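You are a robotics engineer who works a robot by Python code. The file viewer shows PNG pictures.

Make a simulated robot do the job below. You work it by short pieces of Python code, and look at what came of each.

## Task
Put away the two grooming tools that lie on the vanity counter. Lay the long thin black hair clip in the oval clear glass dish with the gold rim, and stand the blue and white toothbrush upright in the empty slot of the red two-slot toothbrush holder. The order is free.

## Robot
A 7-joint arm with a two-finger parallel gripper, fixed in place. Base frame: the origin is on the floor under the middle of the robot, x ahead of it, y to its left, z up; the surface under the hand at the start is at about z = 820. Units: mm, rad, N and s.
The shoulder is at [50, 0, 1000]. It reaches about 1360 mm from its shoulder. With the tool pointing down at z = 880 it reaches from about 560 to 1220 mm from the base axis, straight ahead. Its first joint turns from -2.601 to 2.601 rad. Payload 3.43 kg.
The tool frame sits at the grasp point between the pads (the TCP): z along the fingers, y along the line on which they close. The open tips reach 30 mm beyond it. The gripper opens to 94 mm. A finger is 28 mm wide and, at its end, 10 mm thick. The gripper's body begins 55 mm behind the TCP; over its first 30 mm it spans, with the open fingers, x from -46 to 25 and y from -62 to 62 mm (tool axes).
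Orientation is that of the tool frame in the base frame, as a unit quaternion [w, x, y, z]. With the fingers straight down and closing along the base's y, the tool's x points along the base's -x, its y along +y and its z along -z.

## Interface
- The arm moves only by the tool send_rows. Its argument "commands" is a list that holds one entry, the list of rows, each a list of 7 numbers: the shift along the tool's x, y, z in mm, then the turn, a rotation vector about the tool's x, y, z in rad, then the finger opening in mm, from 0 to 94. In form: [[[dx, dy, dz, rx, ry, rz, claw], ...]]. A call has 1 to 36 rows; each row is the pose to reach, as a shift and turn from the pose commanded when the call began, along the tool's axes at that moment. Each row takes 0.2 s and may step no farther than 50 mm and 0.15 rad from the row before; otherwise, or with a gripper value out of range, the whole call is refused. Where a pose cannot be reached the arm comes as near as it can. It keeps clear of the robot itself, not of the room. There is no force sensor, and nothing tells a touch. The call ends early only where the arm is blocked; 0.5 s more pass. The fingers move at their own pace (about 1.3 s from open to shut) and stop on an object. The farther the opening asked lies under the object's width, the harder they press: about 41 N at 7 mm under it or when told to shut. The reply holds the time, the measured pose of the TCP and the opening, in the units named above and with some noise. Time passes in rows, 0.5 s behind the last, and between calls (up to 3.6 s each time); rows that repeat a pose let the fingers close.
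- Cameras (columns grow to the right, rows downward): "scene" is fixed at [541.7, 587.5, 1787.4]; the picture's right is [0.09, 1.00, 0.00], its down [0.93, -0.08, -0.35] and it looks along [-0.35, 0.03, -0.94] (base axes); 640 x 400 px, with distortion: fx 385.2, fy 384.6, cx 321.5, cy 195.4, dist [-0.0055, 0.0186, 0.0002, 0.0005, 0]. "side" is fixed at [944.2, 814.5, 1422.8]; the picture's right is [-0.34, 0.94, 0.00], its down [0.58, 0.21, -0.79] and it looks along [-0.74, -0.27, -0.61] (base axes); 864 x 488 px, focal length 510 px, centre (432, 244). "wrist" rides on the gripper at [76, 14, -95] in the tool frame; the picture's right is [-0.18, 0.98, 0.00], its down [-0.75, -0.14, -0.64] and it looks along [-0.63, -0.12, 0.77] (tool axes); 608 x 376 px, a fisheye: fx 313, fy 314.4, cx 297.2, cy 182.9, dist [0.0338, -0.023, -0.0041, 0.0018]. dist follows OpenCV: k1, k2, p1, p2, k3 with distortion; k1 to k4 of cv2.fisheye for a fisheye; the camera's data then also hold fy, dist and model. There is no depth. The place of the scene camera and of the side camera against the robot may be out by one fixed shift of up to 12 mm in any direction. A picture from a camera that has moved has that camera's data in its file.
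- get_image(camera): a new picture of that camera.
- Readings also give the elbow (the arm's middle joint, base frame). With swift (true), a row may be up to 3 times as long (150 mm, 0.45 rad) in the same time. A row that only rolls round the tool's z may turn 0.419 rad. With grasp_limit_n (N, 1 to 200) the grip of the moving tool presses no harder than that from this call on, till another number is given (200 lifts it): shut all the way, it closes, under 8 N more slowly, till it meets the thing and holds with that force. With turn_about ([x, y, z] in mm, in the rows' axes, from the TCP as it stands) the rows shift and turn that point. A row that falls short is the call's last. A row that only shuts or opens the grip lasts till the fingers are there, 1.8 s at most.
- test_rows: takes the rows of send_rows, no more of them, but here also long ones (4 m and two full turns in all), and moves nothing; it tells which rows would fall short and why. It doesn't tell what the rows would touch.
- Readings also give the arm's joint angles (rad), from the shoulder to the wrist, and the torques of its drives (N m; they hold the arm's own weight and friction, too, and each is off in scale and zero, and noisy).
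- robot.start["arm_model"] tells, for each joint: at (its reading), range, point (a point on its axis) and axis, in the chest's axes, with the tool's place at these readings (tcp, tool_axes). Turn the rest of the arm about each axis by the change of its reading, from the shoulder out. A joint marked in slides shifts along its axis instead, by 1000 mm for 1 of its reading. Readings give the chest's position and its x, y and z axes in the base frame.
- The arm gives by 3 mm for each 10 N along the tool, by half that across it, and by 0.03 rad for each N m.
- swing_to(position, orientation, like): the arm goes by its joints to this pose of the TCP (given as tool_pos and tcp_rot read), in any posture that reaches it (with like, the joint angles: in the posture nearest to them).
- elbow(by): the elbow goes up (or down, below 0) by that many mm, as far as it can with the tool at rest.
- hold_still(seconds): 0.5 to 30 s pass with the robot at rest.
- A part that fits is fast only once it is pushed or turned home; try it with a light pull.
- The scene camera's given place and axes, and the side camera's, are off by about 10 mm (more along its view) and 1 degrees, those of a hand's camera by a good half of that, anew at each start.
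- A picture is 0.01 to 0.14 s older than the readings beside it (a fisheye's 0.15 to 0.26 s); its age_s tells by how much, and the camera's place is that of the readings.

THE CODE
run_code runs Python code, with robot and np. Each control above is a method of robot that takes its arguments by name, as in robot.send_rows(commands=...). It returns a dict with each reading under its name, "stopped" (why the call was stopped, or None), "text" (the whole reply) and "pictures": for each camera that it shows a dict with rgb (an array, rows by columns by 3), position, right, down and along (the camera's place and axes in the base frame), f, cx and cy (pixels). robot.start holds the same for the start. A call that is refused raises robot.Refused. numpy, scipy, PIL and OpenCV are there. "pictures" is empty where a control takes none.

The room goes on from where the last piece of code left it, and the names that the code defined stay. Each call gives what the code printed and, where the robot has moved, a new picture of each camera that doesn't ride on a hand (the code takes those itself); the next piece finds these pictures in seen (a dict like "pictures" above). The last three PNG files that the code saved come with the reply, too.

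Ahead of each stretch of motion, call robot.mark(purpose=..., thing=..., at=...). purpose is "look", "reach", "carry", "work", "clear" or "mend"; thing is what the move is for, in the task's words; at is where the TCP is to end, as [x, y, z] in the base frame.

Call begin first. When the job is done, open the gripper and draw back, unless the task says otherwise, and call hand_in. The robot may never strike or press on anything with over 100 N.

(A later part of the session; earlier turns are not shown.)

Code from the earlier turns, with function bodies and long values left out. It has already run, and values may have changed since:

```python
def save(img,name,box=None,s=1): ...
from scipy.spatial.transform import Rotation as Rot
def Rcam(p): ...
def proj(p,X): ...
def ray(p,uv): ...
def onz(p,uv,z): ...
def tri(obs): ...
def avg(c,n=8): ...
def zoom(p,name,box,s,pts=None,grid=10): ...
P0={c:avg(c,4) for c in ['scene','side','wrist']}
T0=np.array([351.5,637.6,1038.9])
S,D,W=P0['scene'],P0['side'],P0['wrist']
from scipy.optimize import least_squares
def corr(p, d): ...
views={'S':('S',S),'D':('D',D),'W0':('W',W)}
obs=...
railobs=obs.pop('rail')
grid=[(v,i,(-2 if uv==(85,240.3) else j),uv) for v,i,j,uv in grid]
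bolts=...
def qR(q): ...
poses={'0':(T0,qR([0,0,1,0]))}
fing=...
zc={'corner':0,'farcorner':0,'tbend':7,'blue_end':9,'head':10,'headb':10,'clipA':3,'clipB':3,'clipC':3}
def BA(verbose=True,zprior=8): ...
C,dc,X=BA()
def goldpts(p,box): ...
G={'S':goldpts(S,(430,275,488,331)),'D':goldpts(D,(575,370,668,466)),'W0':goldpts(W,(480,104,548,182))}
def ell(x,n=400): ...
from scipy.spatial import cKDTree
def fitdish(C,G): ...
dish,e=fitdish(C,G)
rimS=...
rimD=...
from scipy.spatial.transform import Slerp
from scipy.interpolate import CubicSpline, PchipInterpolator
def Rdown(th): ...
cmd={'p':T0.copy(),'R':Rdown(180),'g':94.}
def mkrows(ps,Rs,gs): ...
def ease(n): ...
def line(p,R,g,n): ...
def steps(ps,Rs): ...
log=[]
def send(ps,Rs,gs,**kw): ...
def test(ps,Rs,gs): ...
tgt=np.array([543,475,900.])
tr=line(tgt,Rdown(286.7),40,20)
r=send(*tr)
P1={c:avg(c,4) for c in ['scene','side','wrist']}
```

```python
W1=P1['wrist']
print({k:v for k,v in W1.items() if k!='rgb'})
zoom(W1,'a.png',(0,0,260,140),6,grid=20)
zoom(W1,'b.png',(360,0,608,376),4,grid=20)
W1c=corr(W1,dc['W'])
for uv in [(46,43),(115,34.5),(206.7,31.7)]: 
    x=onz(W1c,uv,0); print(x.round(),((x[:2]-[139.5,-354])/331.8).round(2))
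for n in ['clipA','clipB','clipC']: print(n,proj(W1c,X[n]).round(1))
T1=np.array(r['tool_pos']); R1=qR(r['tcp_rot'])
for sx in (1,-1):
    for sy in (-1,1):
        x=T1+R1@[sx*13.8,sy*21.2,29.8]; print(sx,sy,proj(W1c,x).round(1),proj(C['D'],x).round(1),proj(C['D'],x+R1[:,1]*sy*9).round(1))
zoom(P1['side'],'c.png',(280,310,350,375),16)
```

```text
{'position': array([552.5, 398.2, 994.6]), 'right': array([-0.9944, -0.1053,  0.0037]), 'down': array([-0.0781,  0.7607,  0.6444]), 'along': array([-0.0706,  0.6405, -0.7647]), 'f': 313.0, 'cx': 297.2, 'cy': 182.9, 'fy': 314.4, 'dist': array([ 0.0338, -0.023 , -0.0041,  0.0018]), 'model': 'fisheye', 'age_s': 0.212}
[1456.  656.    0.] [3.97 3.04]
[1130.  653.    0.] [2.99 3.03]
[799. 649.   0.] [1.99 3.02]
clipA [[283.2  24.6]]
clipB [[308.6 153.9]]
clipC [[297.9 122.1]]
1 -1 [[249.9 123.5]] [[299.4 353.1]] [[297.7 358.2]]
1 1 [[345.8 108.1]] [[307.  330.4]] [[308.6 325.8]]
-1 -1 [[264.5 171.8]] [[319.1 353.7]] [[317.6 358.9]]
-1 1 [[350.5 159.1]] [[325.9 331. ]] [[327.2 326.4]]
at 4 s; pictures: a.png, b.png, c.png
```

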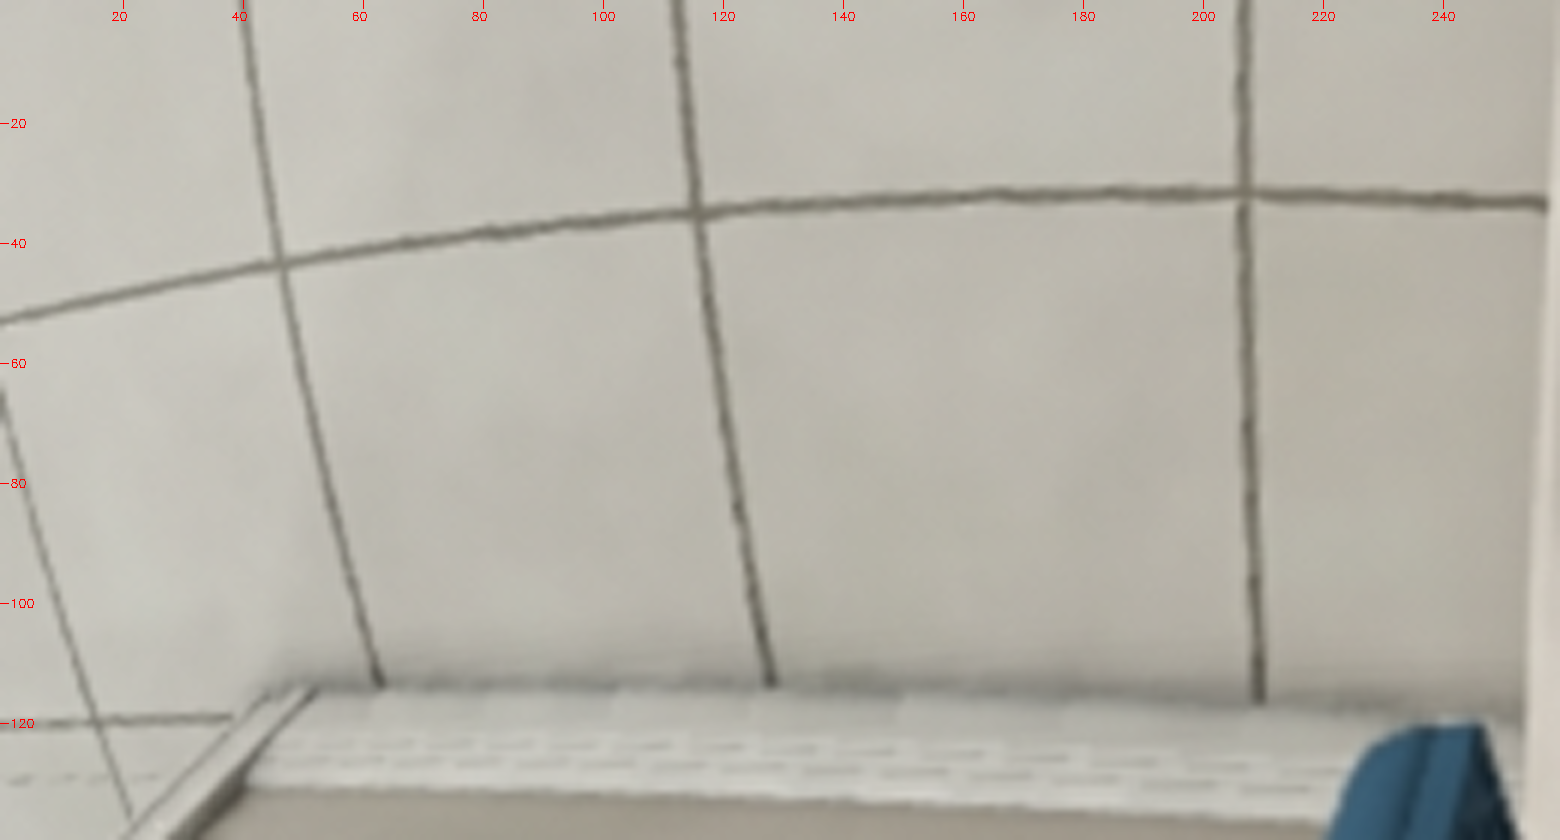

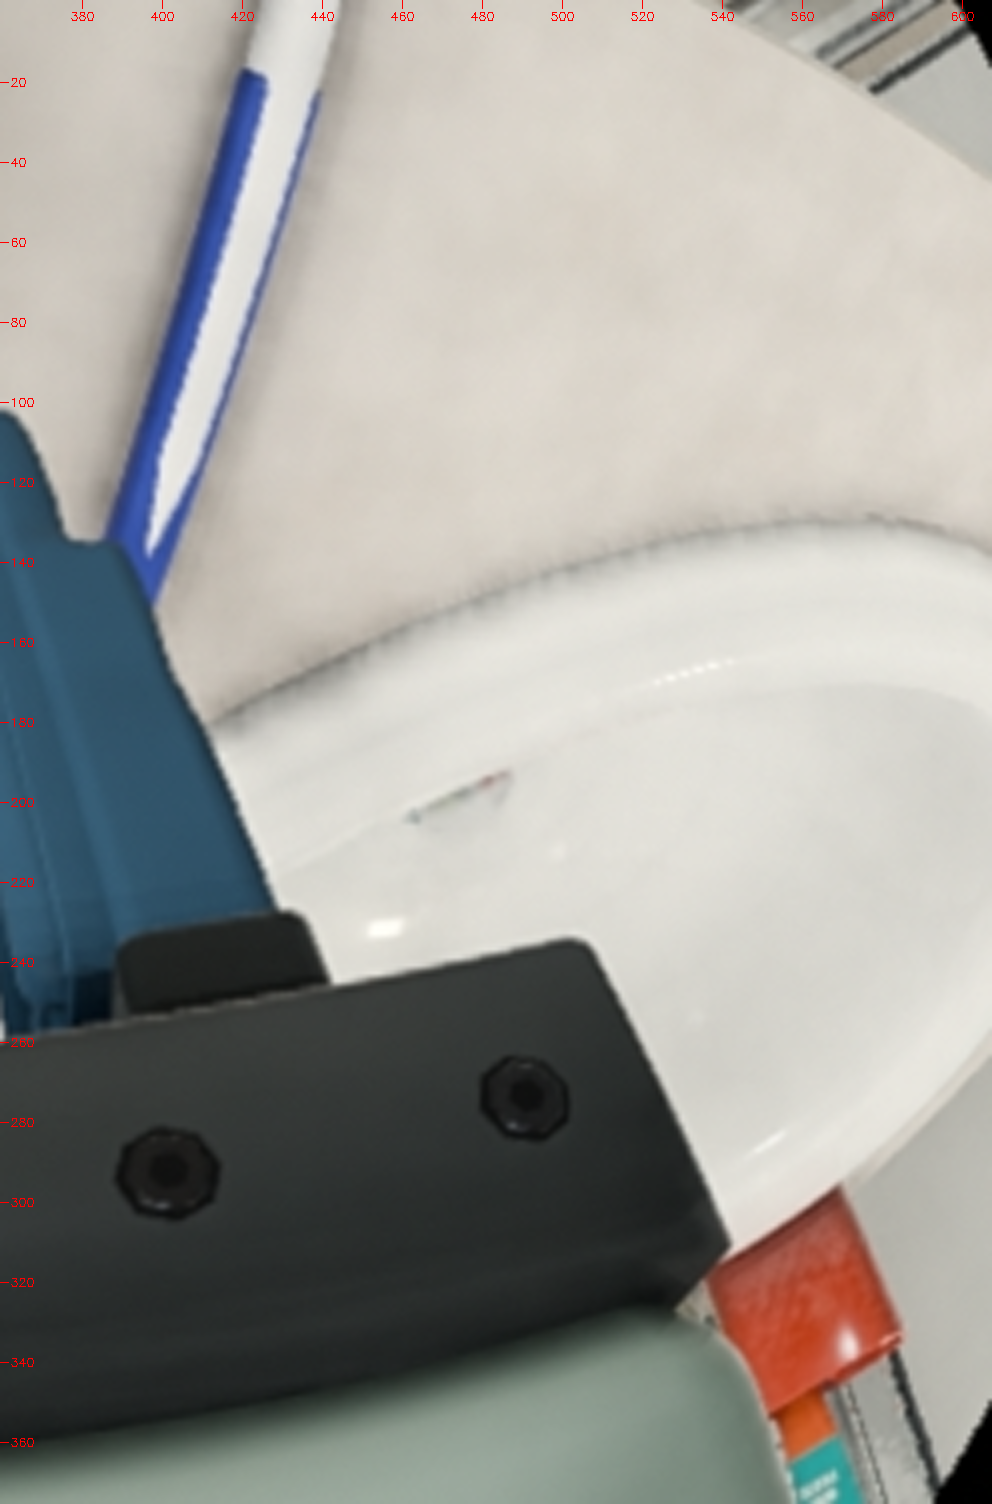

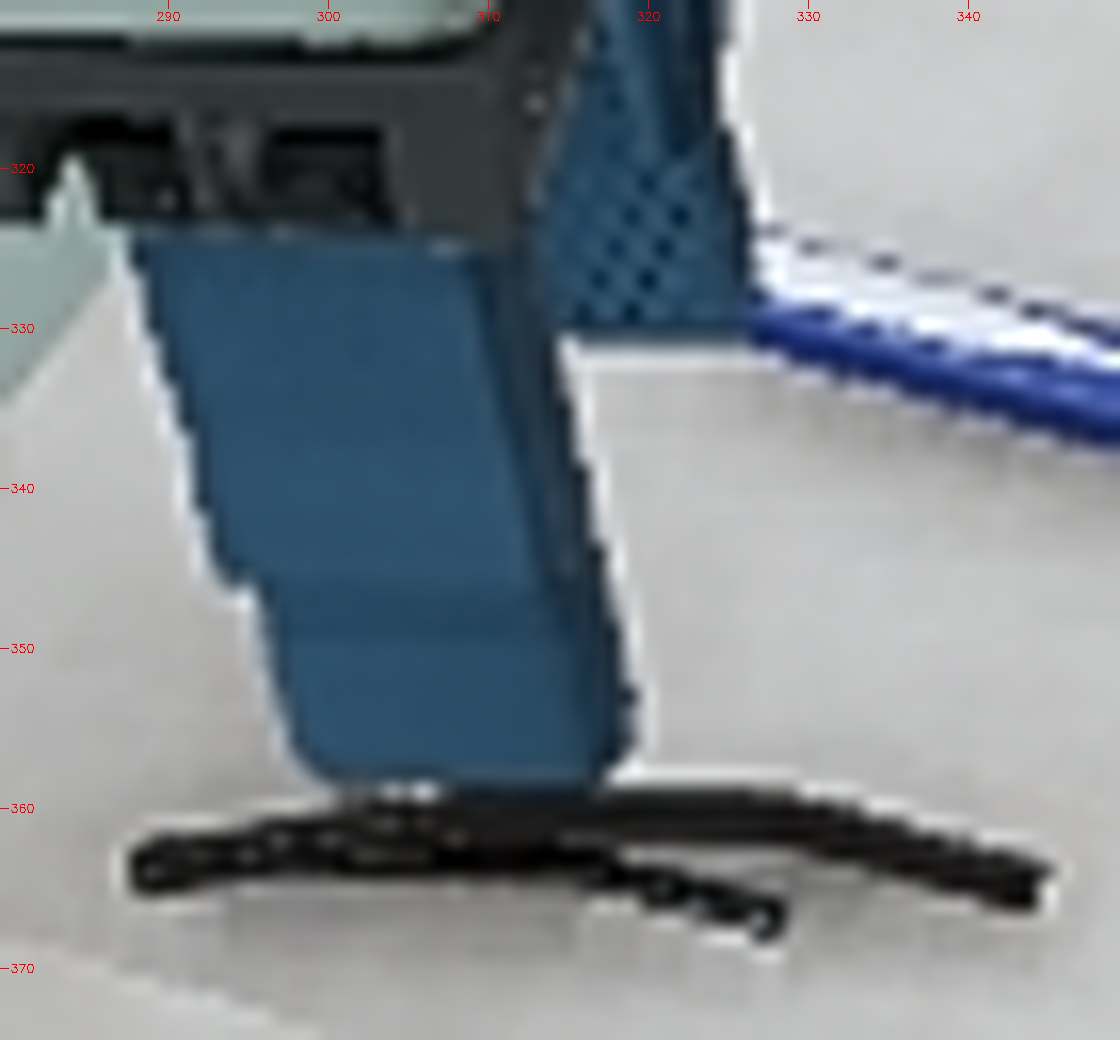

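```python
def ortho(R): U,_,Vt=np.linalg.svd(R); return U@Vt
W=avgW0=P0['wrist']
R0=Rdown(180); Rct=ortho(Rcam(W))@R0; pct=R0.T@(W['position']-T0); print(pct,Rct.round(3))
def toolpose(w):
    R=ortho(Rcam(w)).T@Rct; return w['position']-R@pct,R
W1=avg('wrist',10); print(toolpose(W1), toolpose(P1['wrist'])[0])
views['W1']=('W',W1); poses['1']=toolpose(W1)
grid+=[('W1',4,3,(46.5,43.3)),('W1',3,3,(115.5,34.7)),('W1',2,3,(206.7,31.5)),('W1',5,4,(15.5,119.7))]
fing+=[('W1','1',40,1,-1,(246.3,120.4)),('W1','1',40,1,1,(341.2,103.2)),('W1','1',40,-1,-1,(261,167.5)),('D','1',40,-1,1,(326.7,330.8))]
obs['clipA']['W1']=(277.8,19.3); obs['clipB']['W1']=(304.3,150.5); obs['clipC']['W1']=(293.3,117)
obs['whitetip']={'S':(286,303.3),'D':(349.7,332),'W1':(396.5,139)}
obs['bluestart']={'S':(255.5,307),'D':(306.3,323.5),'W1':(422.5,17.5)}
zc['whitetip']=13
C,dc,X=BA()
for uv in [(277.8,19.3),(285,45),(293,75),(299,100),(303,122),(304.3,150.5)]: print(onz(C['W1'],uv,825).round(1))
print(tri([(C['W1'],(303,120)),(C['D'],(328.5,360.3))]),tri([(C['W1'],(293.5,75)),(C['D'],(307,360))]))
```

```text
[ 75.6  15.3 -95.3] [[-0.183  0.983 -0.   ]
 [-0.754 -0.14  -0.642]
 [-0.631 -0.117  0.767]]
(array([545.24668728, 475.26373059, 899.5205023 ]), array([[ 0.2853893 , -0.95840498, -0.00358319],
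       [-0.95840546, -0.28539892,  0.00253593],
       [-0.00345309,  0.00271042, -0.99999036]])) [545.24668728 475.26373059 899.5205023 ]
cost 54.79306209310297
S [-2.7 18.4 -9. ] [0.58 0.86 0.65]
D [-12.5  10.3  -3.3] [-0.83  0.14 -0.38]
W [-4.4 -1.8  2.5] [ 0.5 -1.  -0.1]
[ 139.404 -351.59   331.717    0.008   -2.312  215.865   44.987    1.405   13.864   29.735  817.262] [2.65 2.3  0.71 0.   3.42 1.55 4.54 0.24 0.16 0.72 1.25]
tbend [477.8 386.8 822.7] [0.9 1.1 1.5]
blue_end [478.3 513.1 826.1] [0.8 0.8 1.4]
head [479.1 572.1 828.5] [0.8 0.8 1.3]
headb [478.2 534.3 828.1] [0.8 0.8 1.3]
clipA [560.  432.9 820.4] [0.5 0.6 1.5]
clipB [535.5 514.6 822. ] [0.5 0.6 1.1]
clipC [545.2 492.1 819.8] [0.5 0.6 1.3]
corner [569.  386.  815.9] [1.3 1.4 2.1]
farcorner [-46.7 385.2 818.2] [3.2 1.9 2.4]
tubeL [ 23.8 803.5 978.8] [3.5 1.6 2.8]
tubeR [ 27.8 841.1 979. ] [3.5 1.6 2.8]
div [ 37.6 794.2 905.2] [3.5 1.5 3.1]
lotion [  44.9  904.7 1064.4] [3.3 1.7 2.4]
soap [539.1 760.6 996.2] [1.4 0.8 1.8]
soapn [497.6 736.9 990.1] [1.4 0.8 1.8]
tapR [388.9 849.9 897.6] [0.9 0.9 1.3]
knob [261.4 874.1 909.1] [2.4 1.3 2.5]
mirrorc [651.9 972.8 903.6] [1.8 1.8 2.2]
cab [ 241.3 -319.3    0.8] [3.7 5.7 7.8]
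whitetip [479.1 494.6 828.7] [0.7 0.7 1.3]
bluestart [482.6 418.2 823. ] [0.9 0.6 2. ]
[('pW', array([-1.1, -0.5,  0.4,  1.1, -2.2, -0.2])), (('g', 'W0', 0, 0), array([-0.9, -2.2])), (('g', 'S', 2, 3), array([-4.4, -0.7])), (('g', 'W0', 3, -1), array([3. , 1.4])), (('g', 'W1', 4, 3), array([-2.6, -0.7])), (('g', 'W1', 5, 4), array([-3.7, -1.5])), (('b', 'S'), array([-0.3,  2. ])), (('b', 'D'), array([ 1.9, -0.6]))]
[560.1 431.8 825. ]
[555.  445.5 825. ]
[548.8 462.4 825. ]
[543.7 477.5 825. ]
[539.5 491.9 825. ]
[536.  512.7 825. ]
(array([539.40170696, 490.12731345, 826.33688917]), [array([0.6, 0.5]), array([-0.2,  0.2])]) (array([549.23307691, 460.92299503, 827.73780994]), [array([-0.9, -0.8]), array([ 0.4, -0.3])])
at 4 s; pictures: none, as the robot has not moved
```

```python
pct=np.array([76,14,-95.])
def stoppose(w,rd,cp=None,cR=None):
    Tc,Rc=toolpose(w); Ts=[Tc,np.array(rd['tool_pos'])]; Rs=[Rc,qR(rd['tcp_rot'])]
    if cp is not None: Ts.append(cp); Rs.append(cR)
    print(np.round(Ts,1).tolist())
    return np.mean(Ts,0),Rot.from_matrix(Rs).mean().as_matrix()
poses={'0':stoppose(W,robot.start),'1':stoppose(W1,r,cmd['p'],cmd['R'])}
def wcam(T,R,base=W):
    q=dict(base); q['position']=T+R@pct; q['right'],q['down'],q['along']=Rct@R.T; return q
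def BA(verbose=True,zprior=4):
    names=list(obs); pk=list(poses); npz=len(pk)
    def raw(v): return {'S':S,'D':D}[v] if v in 'SD' else wcam(*poses[v[1:]])
    X0=np.array([tri([(raw(v),uv) for v,uv in obs[n].items()])[0] for n in names])
    o=29+6*npz
    x0=np.r_[np.zeros(18),[139,-352,331.7,0],[0,215,45],[1,14,30],820,np.zeros(6*npz),X0.ravel()]
    def unpack(x):
        d={'S':x[0:6],'D':x[6:12],'W':x[12:18]}
        C={'S':corr(S,d['S']),'D':corr(D,d['D'])}; PP={}
        for i,k in enumerate(pk):
            e=x[29+6*i:35+6*i]; PP[k]=(poses[k][0]+e[:3],Rot.from_rotvec(e[3:]).as_matrix()@poses[k][1])
            C['W'+k]=corr(wcam(*PP[k]),d['W'])
        return C,d,PP
    def res(x,lab=None):
        C,d,PP=unpack(x); r=[]
        def add(l,e):
            r.extend(np.ravel(e))
            if lab is not None: lab.append((l,np.round(np.ravel(e),1)))
        add('pS',d['S']/[10,10,14,.015,.015,.015]); add('pD',d['D']/[10,10,14,.015,.015,.015]); add('pW',d['W']/[4,4,6,.01,.01,.01])
        add('pp',x[29:o].reshape(-1,6)/[.7,.7,.7,.002,.002,.002])
        gx,gy,gs,ga=x[18:22]; bx,bR,bh=x[22:25]; eg,fw,fl=x[25:28]; z0=x[28]
        for v,i,j,uv in grid:
            X=[gx+gs*(i*np.cos(ga)-j*np.sin(ga)),gy+gs*(i*np.sin(ga)+j*np.cos(ga)),0]
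            add(('g',v,i,j),(proj(C[v],X)[0]-uv)/.7)
        for v,a,uv in bolts:
            a=np.radians(a); add(('b',v),(proj(C[v],[bx+bR*np.cos(a),bR*np.sin(a),bh])[0]-uv)/.6)
        for v,ps,op,sx,sy,uv in fing:
            T,R=PP[ps]; add(('f',v,ps,sx,sy),(proj(C[v],T+R@[sx*fw,sy*(op/2+eg),fl])[0]-uv)/.6)
        add('fp',[(eg-1)/2,(fw-14)/.5,(fl-30)/.5,(z0-820)/zprior,bx/2])
        X=x[o:].reshape(-1,3)
        for n,Xi in zip(names,X):
            for v,uv in obs[n].items(): add((n,v),(proj(C[v],Xi)[0]-uv)/(.6 if v in 'SD' else 1.))
            if n in zc: add((n,'z'),(Xi[2]-z0-zc[n])/2.5)
        return np.array(r)
    s=least_squares(res,x0,loss='soft_l1',f_scale=1.5,x_scale='jac')
    sd=np.sqrt(np.diag(np.linalg.pinv(s.jac.T@s.jac)))
    C,d,PP=unpack(s.x); lab=[]; res(s.x,lab)
    X=dict(zip(names,s.x[o:].reshape(-1,3)))
    if verbose:
        print('cost',s.cost)
        for k in d: print(k,d[k][:3].round(1),np.degrees(d[k][3:]).round(2))
        print(s.x[18:29].round(3),sd[18:29].round(2)); print({k:v[0].round(1) for k,v in PP.items()})
        for n,e in zip(names,sd[o:].reshape(-1,3)): print(n,X[n].round(1),e.round(1))
        print([l for l in lab if np.abs(l[1]).max()>1.8])
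    return C,d,X,PP
C,dc,X,PP=BA()
for uv in [(277.8,19.3),(285,45),(293,75),(299,100),(303,122),(304.3,150.5)]: print(onz(C['W1'],uv,826).round(1))
```

```text
[[351.9, 638.9, 1039.2], [351.5, 637.6, 1038.9]]
[[543.9, 475.3, 899.8], [543.3, 476.8, 900.0], [543.0, 475.0, 900.0]]
cost 35.11833579084182
S [ 0.2 16.2 -2.2] [0.77 1.03 0.59]
D [-10.1   7.7   2.2] [-0.67  0.28 -0.45]
W [-2.6 -1.8  3.5] [ 0.52 -0.79 -0.18]
[ 140.656 -352.698  331.699    0.007    0.506  215.134   47.048    1.157   13.738   29.891  818.687] [3.01 2.95 0.92 0.   1.87 1.46 4.57 0.23 0.16 0.5  1.25]
{'0': array([ 351.8,  637.7, 1039.2]), '1': array([543.2, 476.4, 899.9])}
tbend [477.2 388.3 824.4] [1.1 1.4 1.5]
blue_end [477.7 513.9 827.7] [1.  1.1 1.4]
head [478.4 572.4 830.1] [1.  1.  1.4]
headb [477.5 534.9 829.6] [1.  1.1 1.4]
clipA [558.  434.  821.6] [0.8 1.  1.5]
clipB [534.1 515.1 823.3] [0.8 1.  1.2]
clipC [543.6 492.7 821.1] [0.8 1.  1.4]
corner [567.5 387.4 817.4] [1.4 1.7 2.1]
farcorner [-42.8 386.7 819.1] [3.3 2.1 2.3]
tubeL [ 26.8 802.1 978. ] [3.7 2.  2.9]
tubeR [ 30.8 839.3 978.2] [3.7 2.  2.9]
div [ 40.5 792.7 905. ] [3.7 1.9 3.1]
lotion [  47.7  902.5 1063. ] [3.6 2.3 2.5]
soap [537.4 760.  996.7] [1.5 1.2 1.8]
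soapn [496.3 736.4 990.6] [1.5 1.2 1.8]
tapR [388.9 848.2 898.4] [1.2 1.4 1.4]
knob [262.4 872.1 909.5] [2.5 1.7 2.6]
mirrorc [649.7 969.9 904.4] [2.1 2.4 2.5]
cab [ 242.8 -319.7    1.8] [4.  6.1 8.3]
whitetip [478.3 495.3 830. ] [0.9 1.  1.4]
bluestart [481.7 419.7 825.2] [1.1 1.  1.9]
[(('g', 'S', 2, 3), array([-2.6, -0.1])), (('g', 'W0', 3, -1), array([2.2, 0.8])), (('b', 'S'), array([-0.2,  2. ])), (('b', 'D'), array([ 1.9, -0.5]))]
[557.9 433.1 826. ]
[552.9 446.7 826. ]
[546.9 463.4 826. ]
[541.9 478.4 826. ]
[537.8 492.7 826. ]
[534.5 513.3 826. ]
at 4 s; pictures: none, as the robot has not moved
```

```python
tr=line([544,473.5,850.7],Rdown(287.3),30,7)
r=send(*tr)
P2={c:avg(c,3) for c in ['side','wrist']}
zoom(P2['wrist'],'b.png',(200,0,400,220),5,grid=20)
zoom(P2['side'],'c.png',(270,320,370,400),12)
```

```text
clock: 6.2
tool_pos: [544.6, 474.7, 851.3]
tcp_rot: [-0.001, 0.804, -0.594, 0.001]
gripper_width: 29.7
joint angles: [-0.764, 1.644, 0.093, 0.093, -0.002, -1.641, -1.105]
joint torques: [-0.36, 22.95, 3.33, 2.0, -0.06, -0.03, -0.01]
elbow: [472.2, 405.1, 1046.2]
joints allow a turn about the tool's z of: [4.014, -1.745]
chest position: [-1.1, 0.2, 1000.9]
chest axes: [[1.0, 0.0, 0.0], [0.0, 1.0, 0.0], [0.0, 0.0, 1.0]]
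stopped None err [0.6 1.2 0.6] [ 0.02 -0.16 -0.21]
at 6 s; pictures: scene, side, b.png, c.png
```

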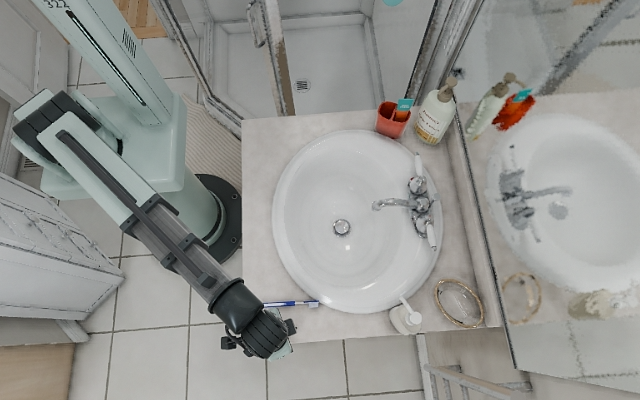

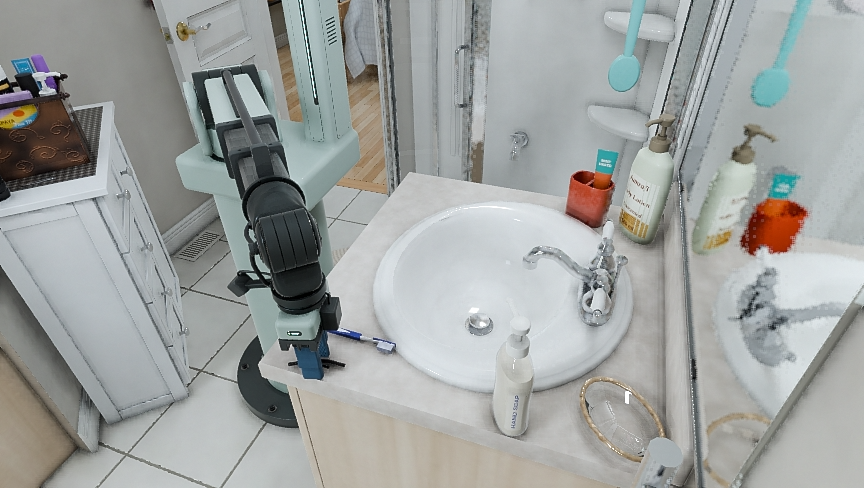

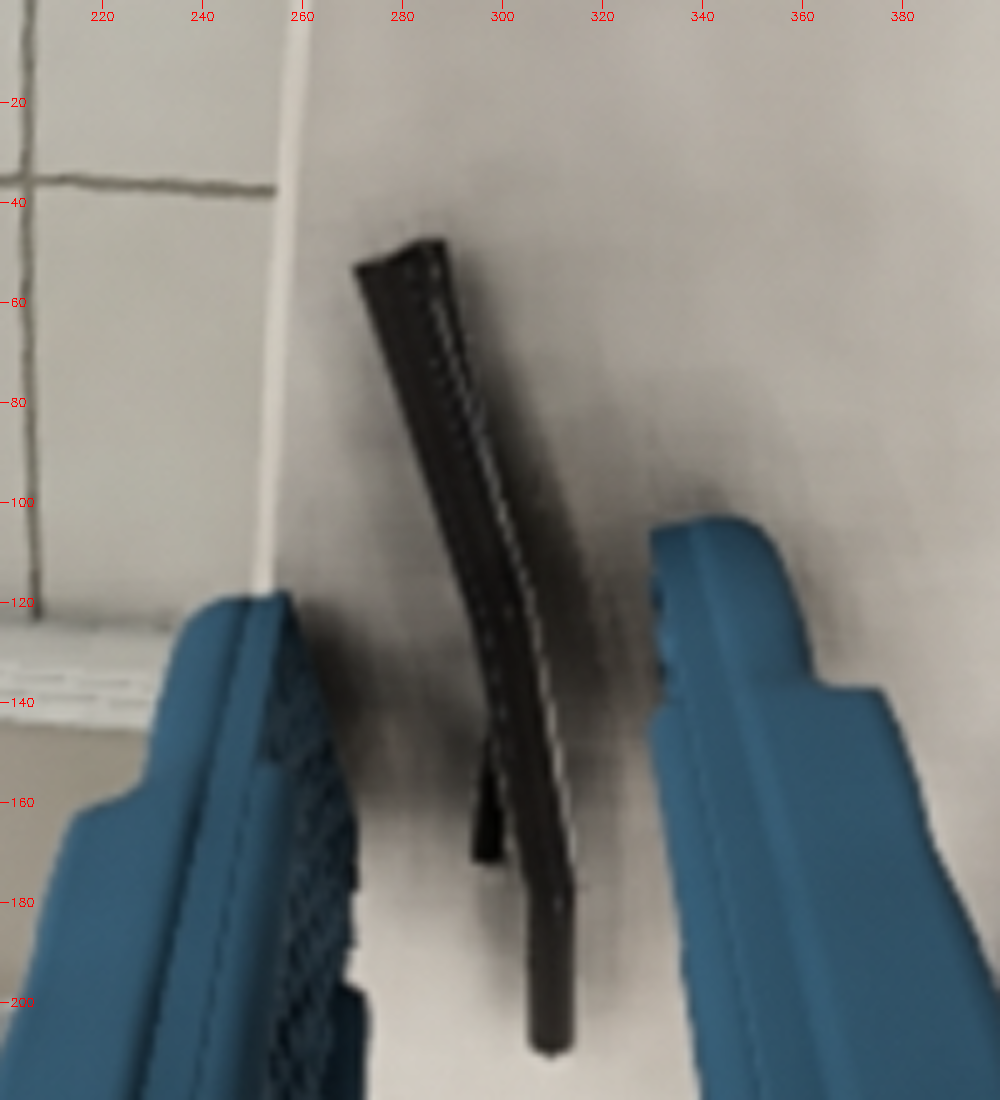

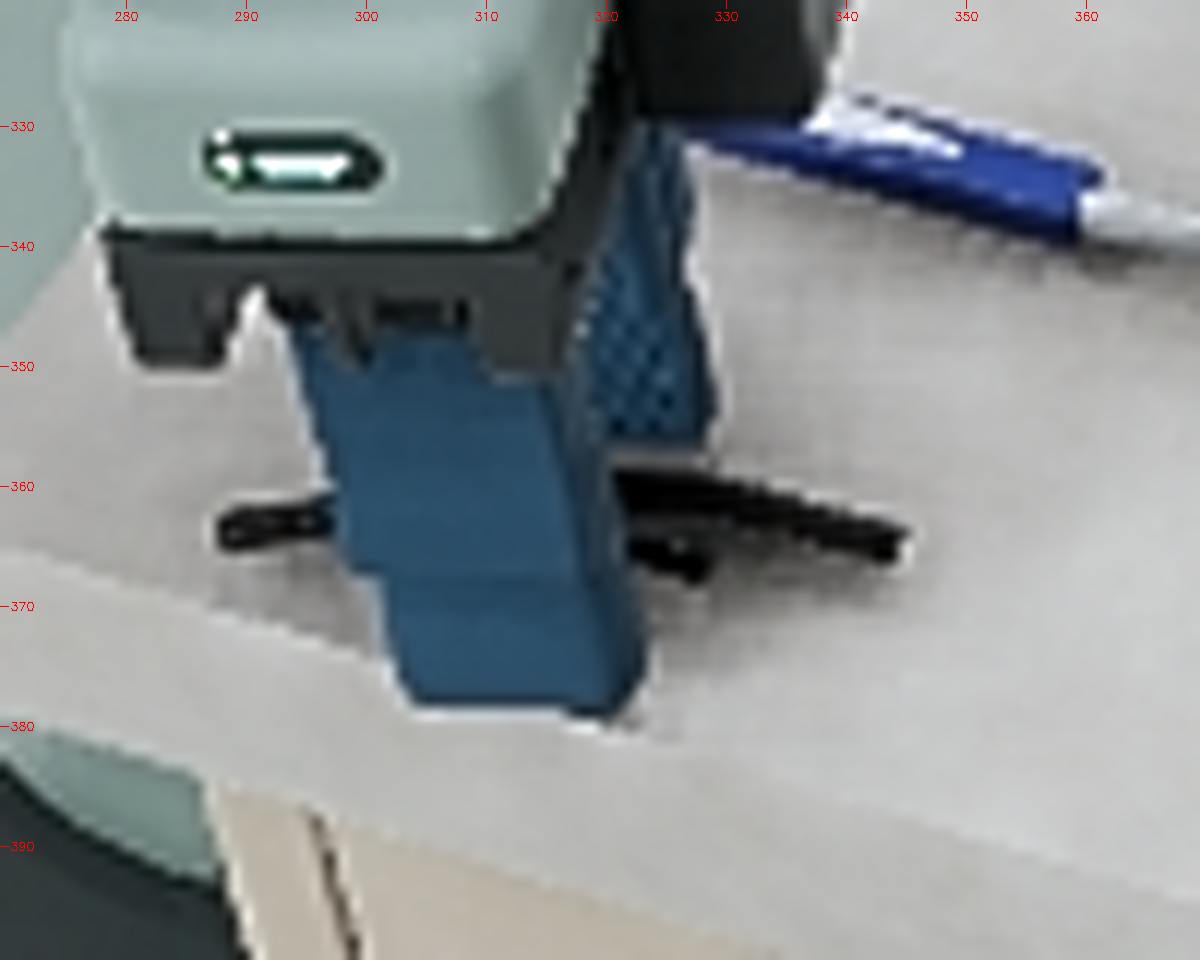

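```python
W2=P2['wrist']; poses['2']=stoppose(W2,r,cmd['p'],cmd['R'])
obs['clipA']['W2']=(279.7,50); obs['clipB']['W2']=(309.7,209.3); obs['clipC']['W2']=(297,171)
grid+=[('W2',2,3,(205,35.5))]
fing+=[('W2','2',29.8,1,-1,(257.5,118)),('W2','2',29.8,1,1,(329.5,105.7)),('D','2',29.8,-1,1,(328.7,356.7))]
C,dc,X,PP=BA()
print(tri([(C['W2'],(309.5,178)),(C['D'],(328.5,360.3)),(C['W1'],(303,120))]))
```

```text
[[543.7, 473.3, 851.0], [544.6, 474.7, 851.3], [544.0, 473.5, 850.7]]
cost 37.76360522849776
S [ 0.4 16.2 -0.5] [0.77 1.05 0.54]
D [-10.6   7.    3.9] [-0.64  0.27 -0.51]
W [-2.5 -1.8  3.8] [ 0.49 -0.78 -0.19]
[ 139.626 -353.079  331.667    0.007    0.456  214.848   48.048    1.049   13.691   29.906  819.224] [2.8  2.73 0.9  0.   1.84 1.45 4.33 0.18 0.15 0.5  1.19]
{'0': array([ 351.8,  637.3, 1039.3]), '1': array([542.6, 476.4, 900.2]), '2': array([544.6, 474. , 850.6])}
tbend [476.7 388.3 825. ] [1.1 1.2 1.5]
blue_end [477.3 513.6 828.2] [1.  1.  1.4]
head [478.  572.1 830.6] [1.  1.  1.4]
headb [477.1 534.7 830.1] [0.9 1.  1.4]
clipA [557.1 433.9 822.2] [0.7 0.7 1.4]
clipB [533.6 514.9 824.2] [0.7 0.8 1. ]
clipC [543.1 492.4 821.6] [0.7 0.8 1.2]
corner [566.9 387.3 818.1] [1.4 1.5 2.1]
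farcorner [-42.2 387.1 819.4] [3.2 2.1 2.3]
tubeL [ 27.5 801.6 977.8] [3.7 2.  2.9]
tubeR [ 31.5 838.7 978.1] [3.7 2.1 2.9]
div [ 41.2 792.2 904.9] [3.7 1.9 3.1]
lotion [  48.5  901.8 1062.7] [3.6 2.3 2.5]
soap [537.  759.2 996.9] [1.5 1.2 1.8]
soapn [496.  735.7 990.8] [1.5 1.2 1.8]
tapR [388.9 847.3 898.7] [1.2 1.4 1.4]
knob [262.7 871.3 909.6] [2.5 1.7 2.6]
mirrorc [649.1 968.5 904.7] [2.  2.4 2.5]
cab [ 242.  -319.7    2.5] [3.9 6.1 8.3]
whitetip [478.  495.1 830.5] [0.9 0.9 1.3]
bluestart [481.4 419.8 826. ] [1.1 0.8 1.9]
[(('g', 'S', 2, 3), array([-2.5, -0.1])), (('g', 'W0', 3, -1), array([2.2, 0.7])), (('b', 'S'), array([-0.2,  2.1])), (('b', 'D'), array([ 1.9, -0.6]))]
(array([537.36722669, 490.54362785, 828.21712602]), [array([ 0.3, -0.2]), array([-0.2,  0.2]), array([0.3, 0.6])])
at 6 s; pictures: none, as the robot has not moved
```

```python
r=send([cmd['p']],[cmd['R']],[0],grasp_limit_n=20)
P3={c:avg(c,3) for c in ['wrist']}
zoom(P3['wrist'],'b.png',(200,0,400,260),4,grid=20)
def boxpts(x0,x1,y0,y1,z0,z1,st=8):
    g=[np.linspace(a,b,max(2,int(abs(b-a)/st)+1)) for a,b in((x0,x1),(y0,y1),(z0,z1))]
    return np.array(np.meshgrid(*g)).reshape(3,-1).T
def cylpts(a,b,rad,st=12):
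    a=np.array(a,float);b=np.array(b,float);d=b-a;L=np.linalg.norm(d);d/=L
    u=np.cross(d,[0.3,0.2,0.9]);u/=np.linalg.norm(u);v=np.cross(d,u)
    t=np.linspace(0,2*np.pi,20,endpoint=False)
    return np.array([a+d*s+k*rad*(np.cos(q)*u+np.sin(q)*v) for s in np.linspace(0,L,int(L/st)+2) for q in t for k in ((1,.5) if s in (0,L) else (1,))])
def robotpts(p,R,g):
    parts={'fing':np.vstack([boxpts(-14,14,g/2,g/2+16,-55,30),boxpts(-14,14,-g/2-16,-g/2,-55,30)]),
     'body':np.vstack([boxpts(-26,26,-52,52,-125,-55),boxpts(-48,-25,-18,18,-110,-60)]),
     'cam':boxpts(30,98,-6,34,-150,-78),'neck':cylpts([0,0,-120],[0,0,-190],42)}
    out={k:v@R.T+p for k,v in parts.items()}
    w=p-200*R[:,2]; sh=np.array([50,0,1000.]); d=(w-sh)/np.linalg.norm(w-sh); ax=np.cross(d,R[:,2]); ax/=np.linalg.norm(ax)
    out['wrist']=cylpts(w-58*ax,w+58*ax,45); out['arm']=cylpts(w,w-450*d,45,st=20)
    return out
OB={'soap':np.vstack([cylpts([535,760,820],[535,760,950],36),cylpts([537,760,950],[537,760,998],16),cylpts([537,760,990],[494,734,990],7)]),
 'mirror':boxpts(-50,650,962,962,895,1300,10),'splash':boxpts(-50,570,954,954,820,900,10),
 'tap':np.vstack([cylpts([140,845,898],[392,847,898],12),boxpts(190,340,815,880,830,915),cylpts([262,840,915],[262,715,925],18)]),
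 'rail':cylpts([677,901,400],[677,901,1040],18),'lotion':np.vstack([cylpts([48,902,820],[48,902,1010],45),cylpts([48,902,1010],[48,902,1065],18),cylpts([48,902,1055],[70,865,1050],8)]),
 'tube':boxpts(10,45,800,842,900,980,6),'holder':boxpts(-14,54,762,846,820,906,6),'shower':boxpts(-75,-75,400,960,820,1300,15),
 'counter':np.vstack([boxpts(-45,567,387,955,819,819,10)])}
OT={k:cKDTree(v) for k,v in OB.items()}
def clear(ps,Rs,gs,thr=45,skip=()):
    best={}
    for i,(p,R,g) in enumerate(zip(ps,Rs,gs)):
        for k,v in robotpts(np.array(p),R,g).items():
            for o,t in OT.items():
                d=t.query(v,distance_upper_bound=thr)[0].min()
                if d<best.get((k,o),(thr,))[0]: best[(k,o)]=(round(float(d)),i)
    print(best)
def path(wps,n,rot,g):
    # wps: waypoints after the present pose; rot: function of progress 0..1
    Pn=np.array([cmd['p']]+list(wps),float); u=np.r_[0,np.cumsum(np.linalg.norm(np.diff(Pn,axis=0),axis=1))]
    cs=CubicSpline(u/u[-1],Pn,bc_type='natural'); s=ease(n)
    return list(cs(s)),[rot(k) for k in s],[g(k) if callable(g) else g for k in s]
def sm(k,a,b): t=np.clip((k-a)/(b-a),0,1); return t*t*(3-2*t)
def lean(deg): return Rot.from_rotvec([np.radians(deg),0,0]).as_matrix()
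Rdish=lean(10)@Rdown(219); print(Rdish.round(2))
trc=path([(541,482,915),(510,600,1025),(492,750,1068),(500,855,1015),(505,881,905)],26,lambda k:lean(10*sm(k,.3,.85))@Rdown(287.3+(219-287.3)*sm(k,.08,.8)),0)
print(np.round(trc[0])); test(*trc); clear(*trc); clear([np.array([505,889,862.5])],[Rdish],[24])
```

```text
clock: 7.5
tool_pos: [544.6, 474.7, 851.2]
tcp_rot: [-0.001, 0.804, -0.594, 0.001]
gripper_width: 10.1
joint angles: [-0.764, 1.644, 0.093, 0.093, -0.002, -1.641, -1.105]
joint torques: [-0.22, 23.27, 2.66, 1.45, -0.04, -0.07, -0.04]
elbow: [472.2, 405.1, 1046.2]
joints allow a turn about the tool's z of: [4.014, -1.745]
chest position: [-1.1, 0.2, 1000.9]
chest axes: [[1.0, 0.0, 0.0], [0.0, 1.0, 0.0], [0.0, 0.0, 1.0]]
stopped None err [0.6 1.2 0.5] [ 0.02 -0.16 -0.21]
[[-0.78 -0.63  0.  ]
 [-0.62  0.77  0.17]
 [-0.11  0.13 -0.98]]
[[ 544.  474.  853.]
 [ 544.  474.  860.]
 [ 543.  475.  871.]
 [ 543.  476.  887.]
 [ 542.  479.  905.]
 [ 540.  486.  926.]
 [ 536.  499.  948.]
 [ 531.  518.  969.]
 [ 524.  543.  990.]
 [ 516.  572. 1009.]
 [ 509.  605. 1028.]
 [ 502.  639. 1045.]
 [ 497.  674. 1059.]
 [ 493.  710. 1067.]
 [ 492.  746. 1068.]
 [ 493.  783. 1062.]
 [ 496.  816. 1048.]
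 [ 498.  842. 1030.]
 [ 501.  860. 1008.]
 [ 502.  870.  984.]
 [ 503.  875.  962.]
 [ 504.  878.  942.]
 [ 504.  880.  926.]
 [ 505.  880.  915.]
 [ 505.  881.  907.]
 [ 505.  881.  905.]]
(np.float64(38.618378926338266), 0.1502812673995632)
every row is in reach
{('fing', 'counter'): (4, 0), ('fing', 'soap'): (38, 15), ('body', 'soap'): (22, 24), ('body', 'mirror'): (35, 25)}
{('fing', 'splash'): (30, 0), ('fing', 'counter'): (10, 0), ('body', 'soap'): (23, 0), ('body', 'mirror'): (27, 0), ('body', 'splash'): (33, 0), ('cam', 'tap'): (28, 0), ('neck', 'soap'): (43, 0), ('wrist', 'soap'): (36, 0), ('wrist', 'mirror'): (41, 0), ('arm', 'soap'): (27, 0)}
at 8 s; pictures: scene, side, b.png
```

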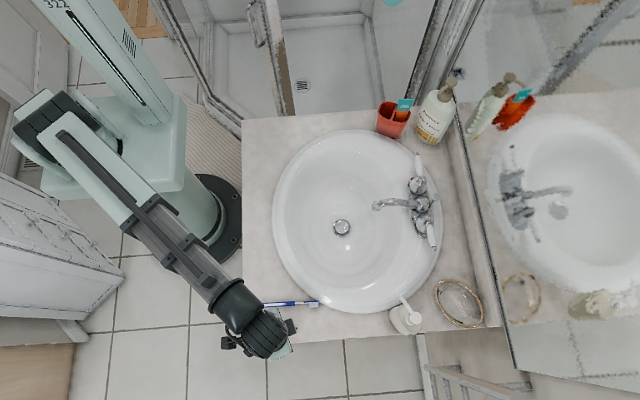

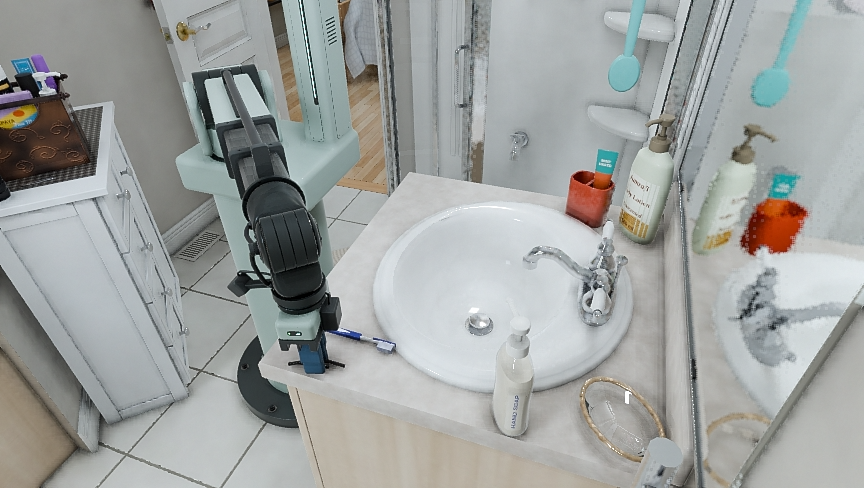

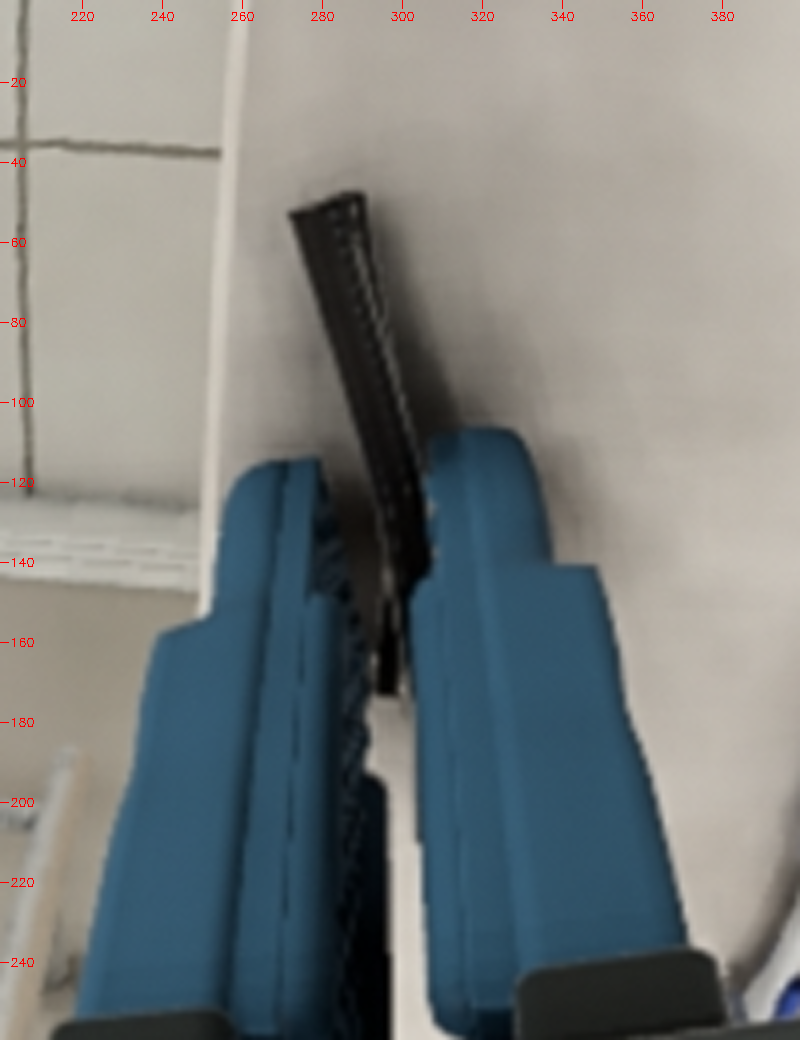

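```python
g=robot.get_image(camera='wrist'); print({k:v for k,v in g.items() if k!='pictures'})
zoom(avg('wrist',3),'b.png',(240,30,360,230),6,grid=20)
zoom(avg('side',3),'c.png',(270,320,370,400),12)
```

```text
{'stopped': None, 'text': 'taken', 'taken': ''}
at 8 s; pictures: b.png, c.png
```

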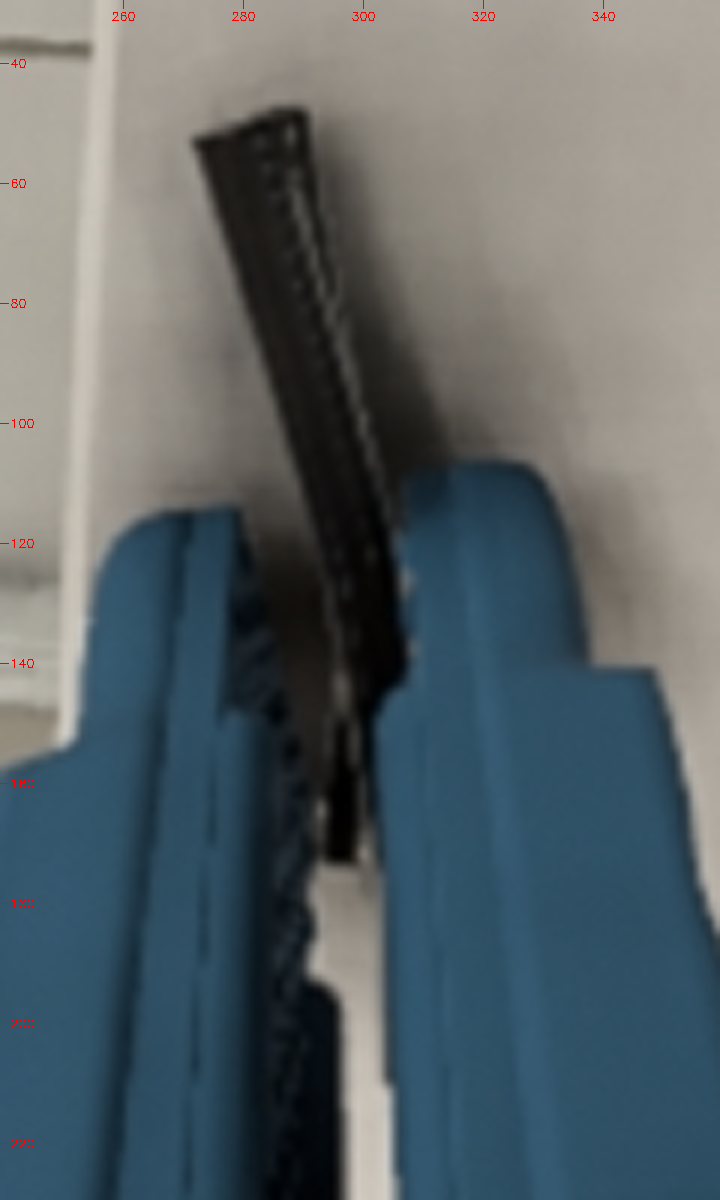

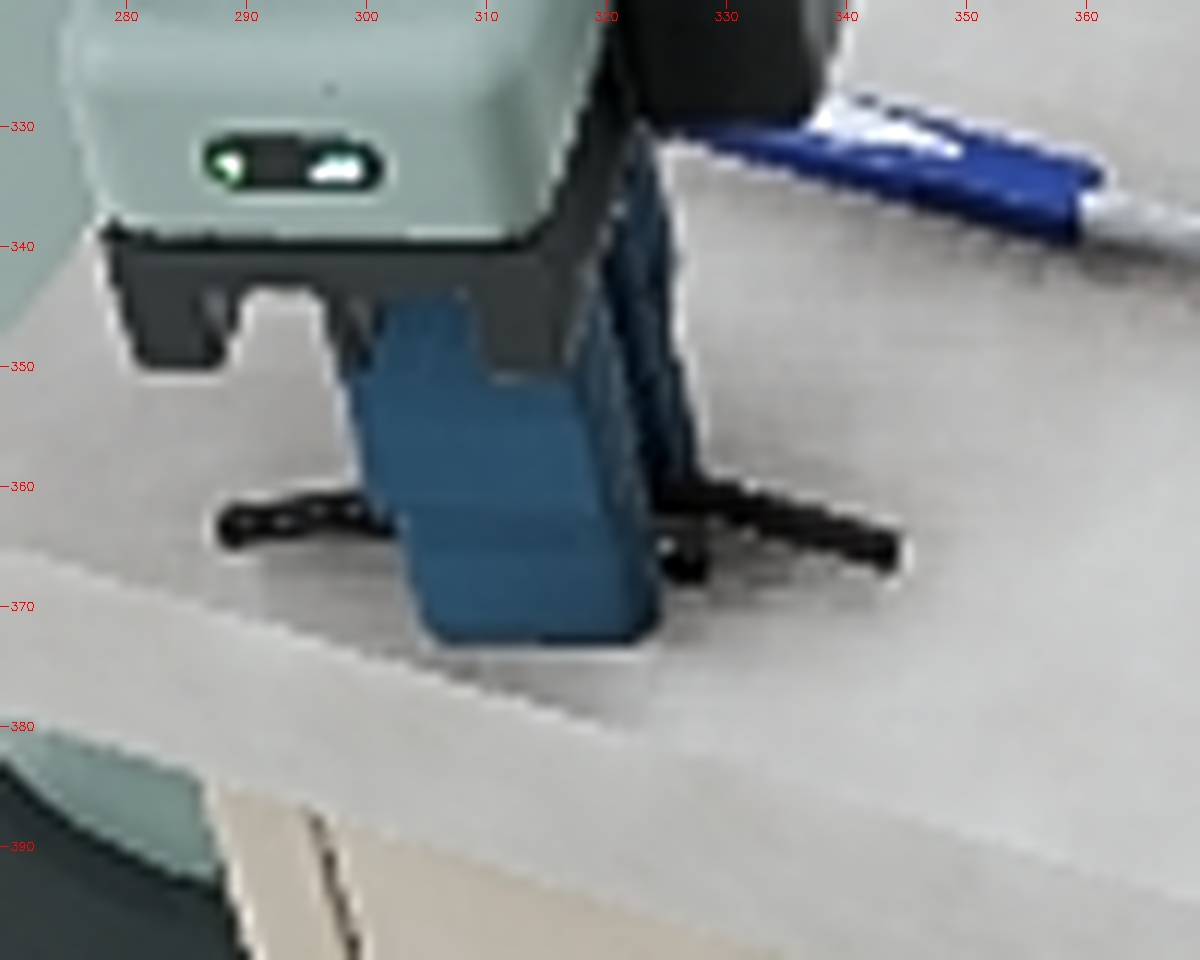

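```python
robot.mark(purpose='carry',thing='black hair clip',at=[505,889,862])
r=send(*line([542,478,895],cmd['R'],0,5))
P4={c:avg(c,2) for c in ['wrist','side']}
zoom(P4['wrist'],'b.png',(240,30,360,230),6,grid=20)
zoom(P4['side'],'c.png',(270,300,370,380),12)
```

```text
clock: 9.0
tool_pos: [542.0, 478.6, 894.0]
tcp_rot: [-0.001, 0.804, -0.594, 0.001]
gripper_width: 10.1
joint angles: [-0.771, 1.709, 0.096, 0.096, -0.002, -1.705, -1.098]
joint torques: [-0.19, 23.68, 5.84, 3.68, -0.04, -0.2, 0.06]
elbow: [471.4, 409.5, 1080.7]
joints allow a turn about the tool's z of: [4.014, -1.92]
chest position: [-1.1, 0.2, 1000.9]
chest axes: [[1.0, 0.0, 0.0], [0.0, 1.0, 0.0], [0.0, 0.0, 1.0]]
stopped None err [ 0.   0.6 -1. ] [ 0.02 -0.16 -0.21]
at 9 s; pictures: scene, side, b.png, c.png
```

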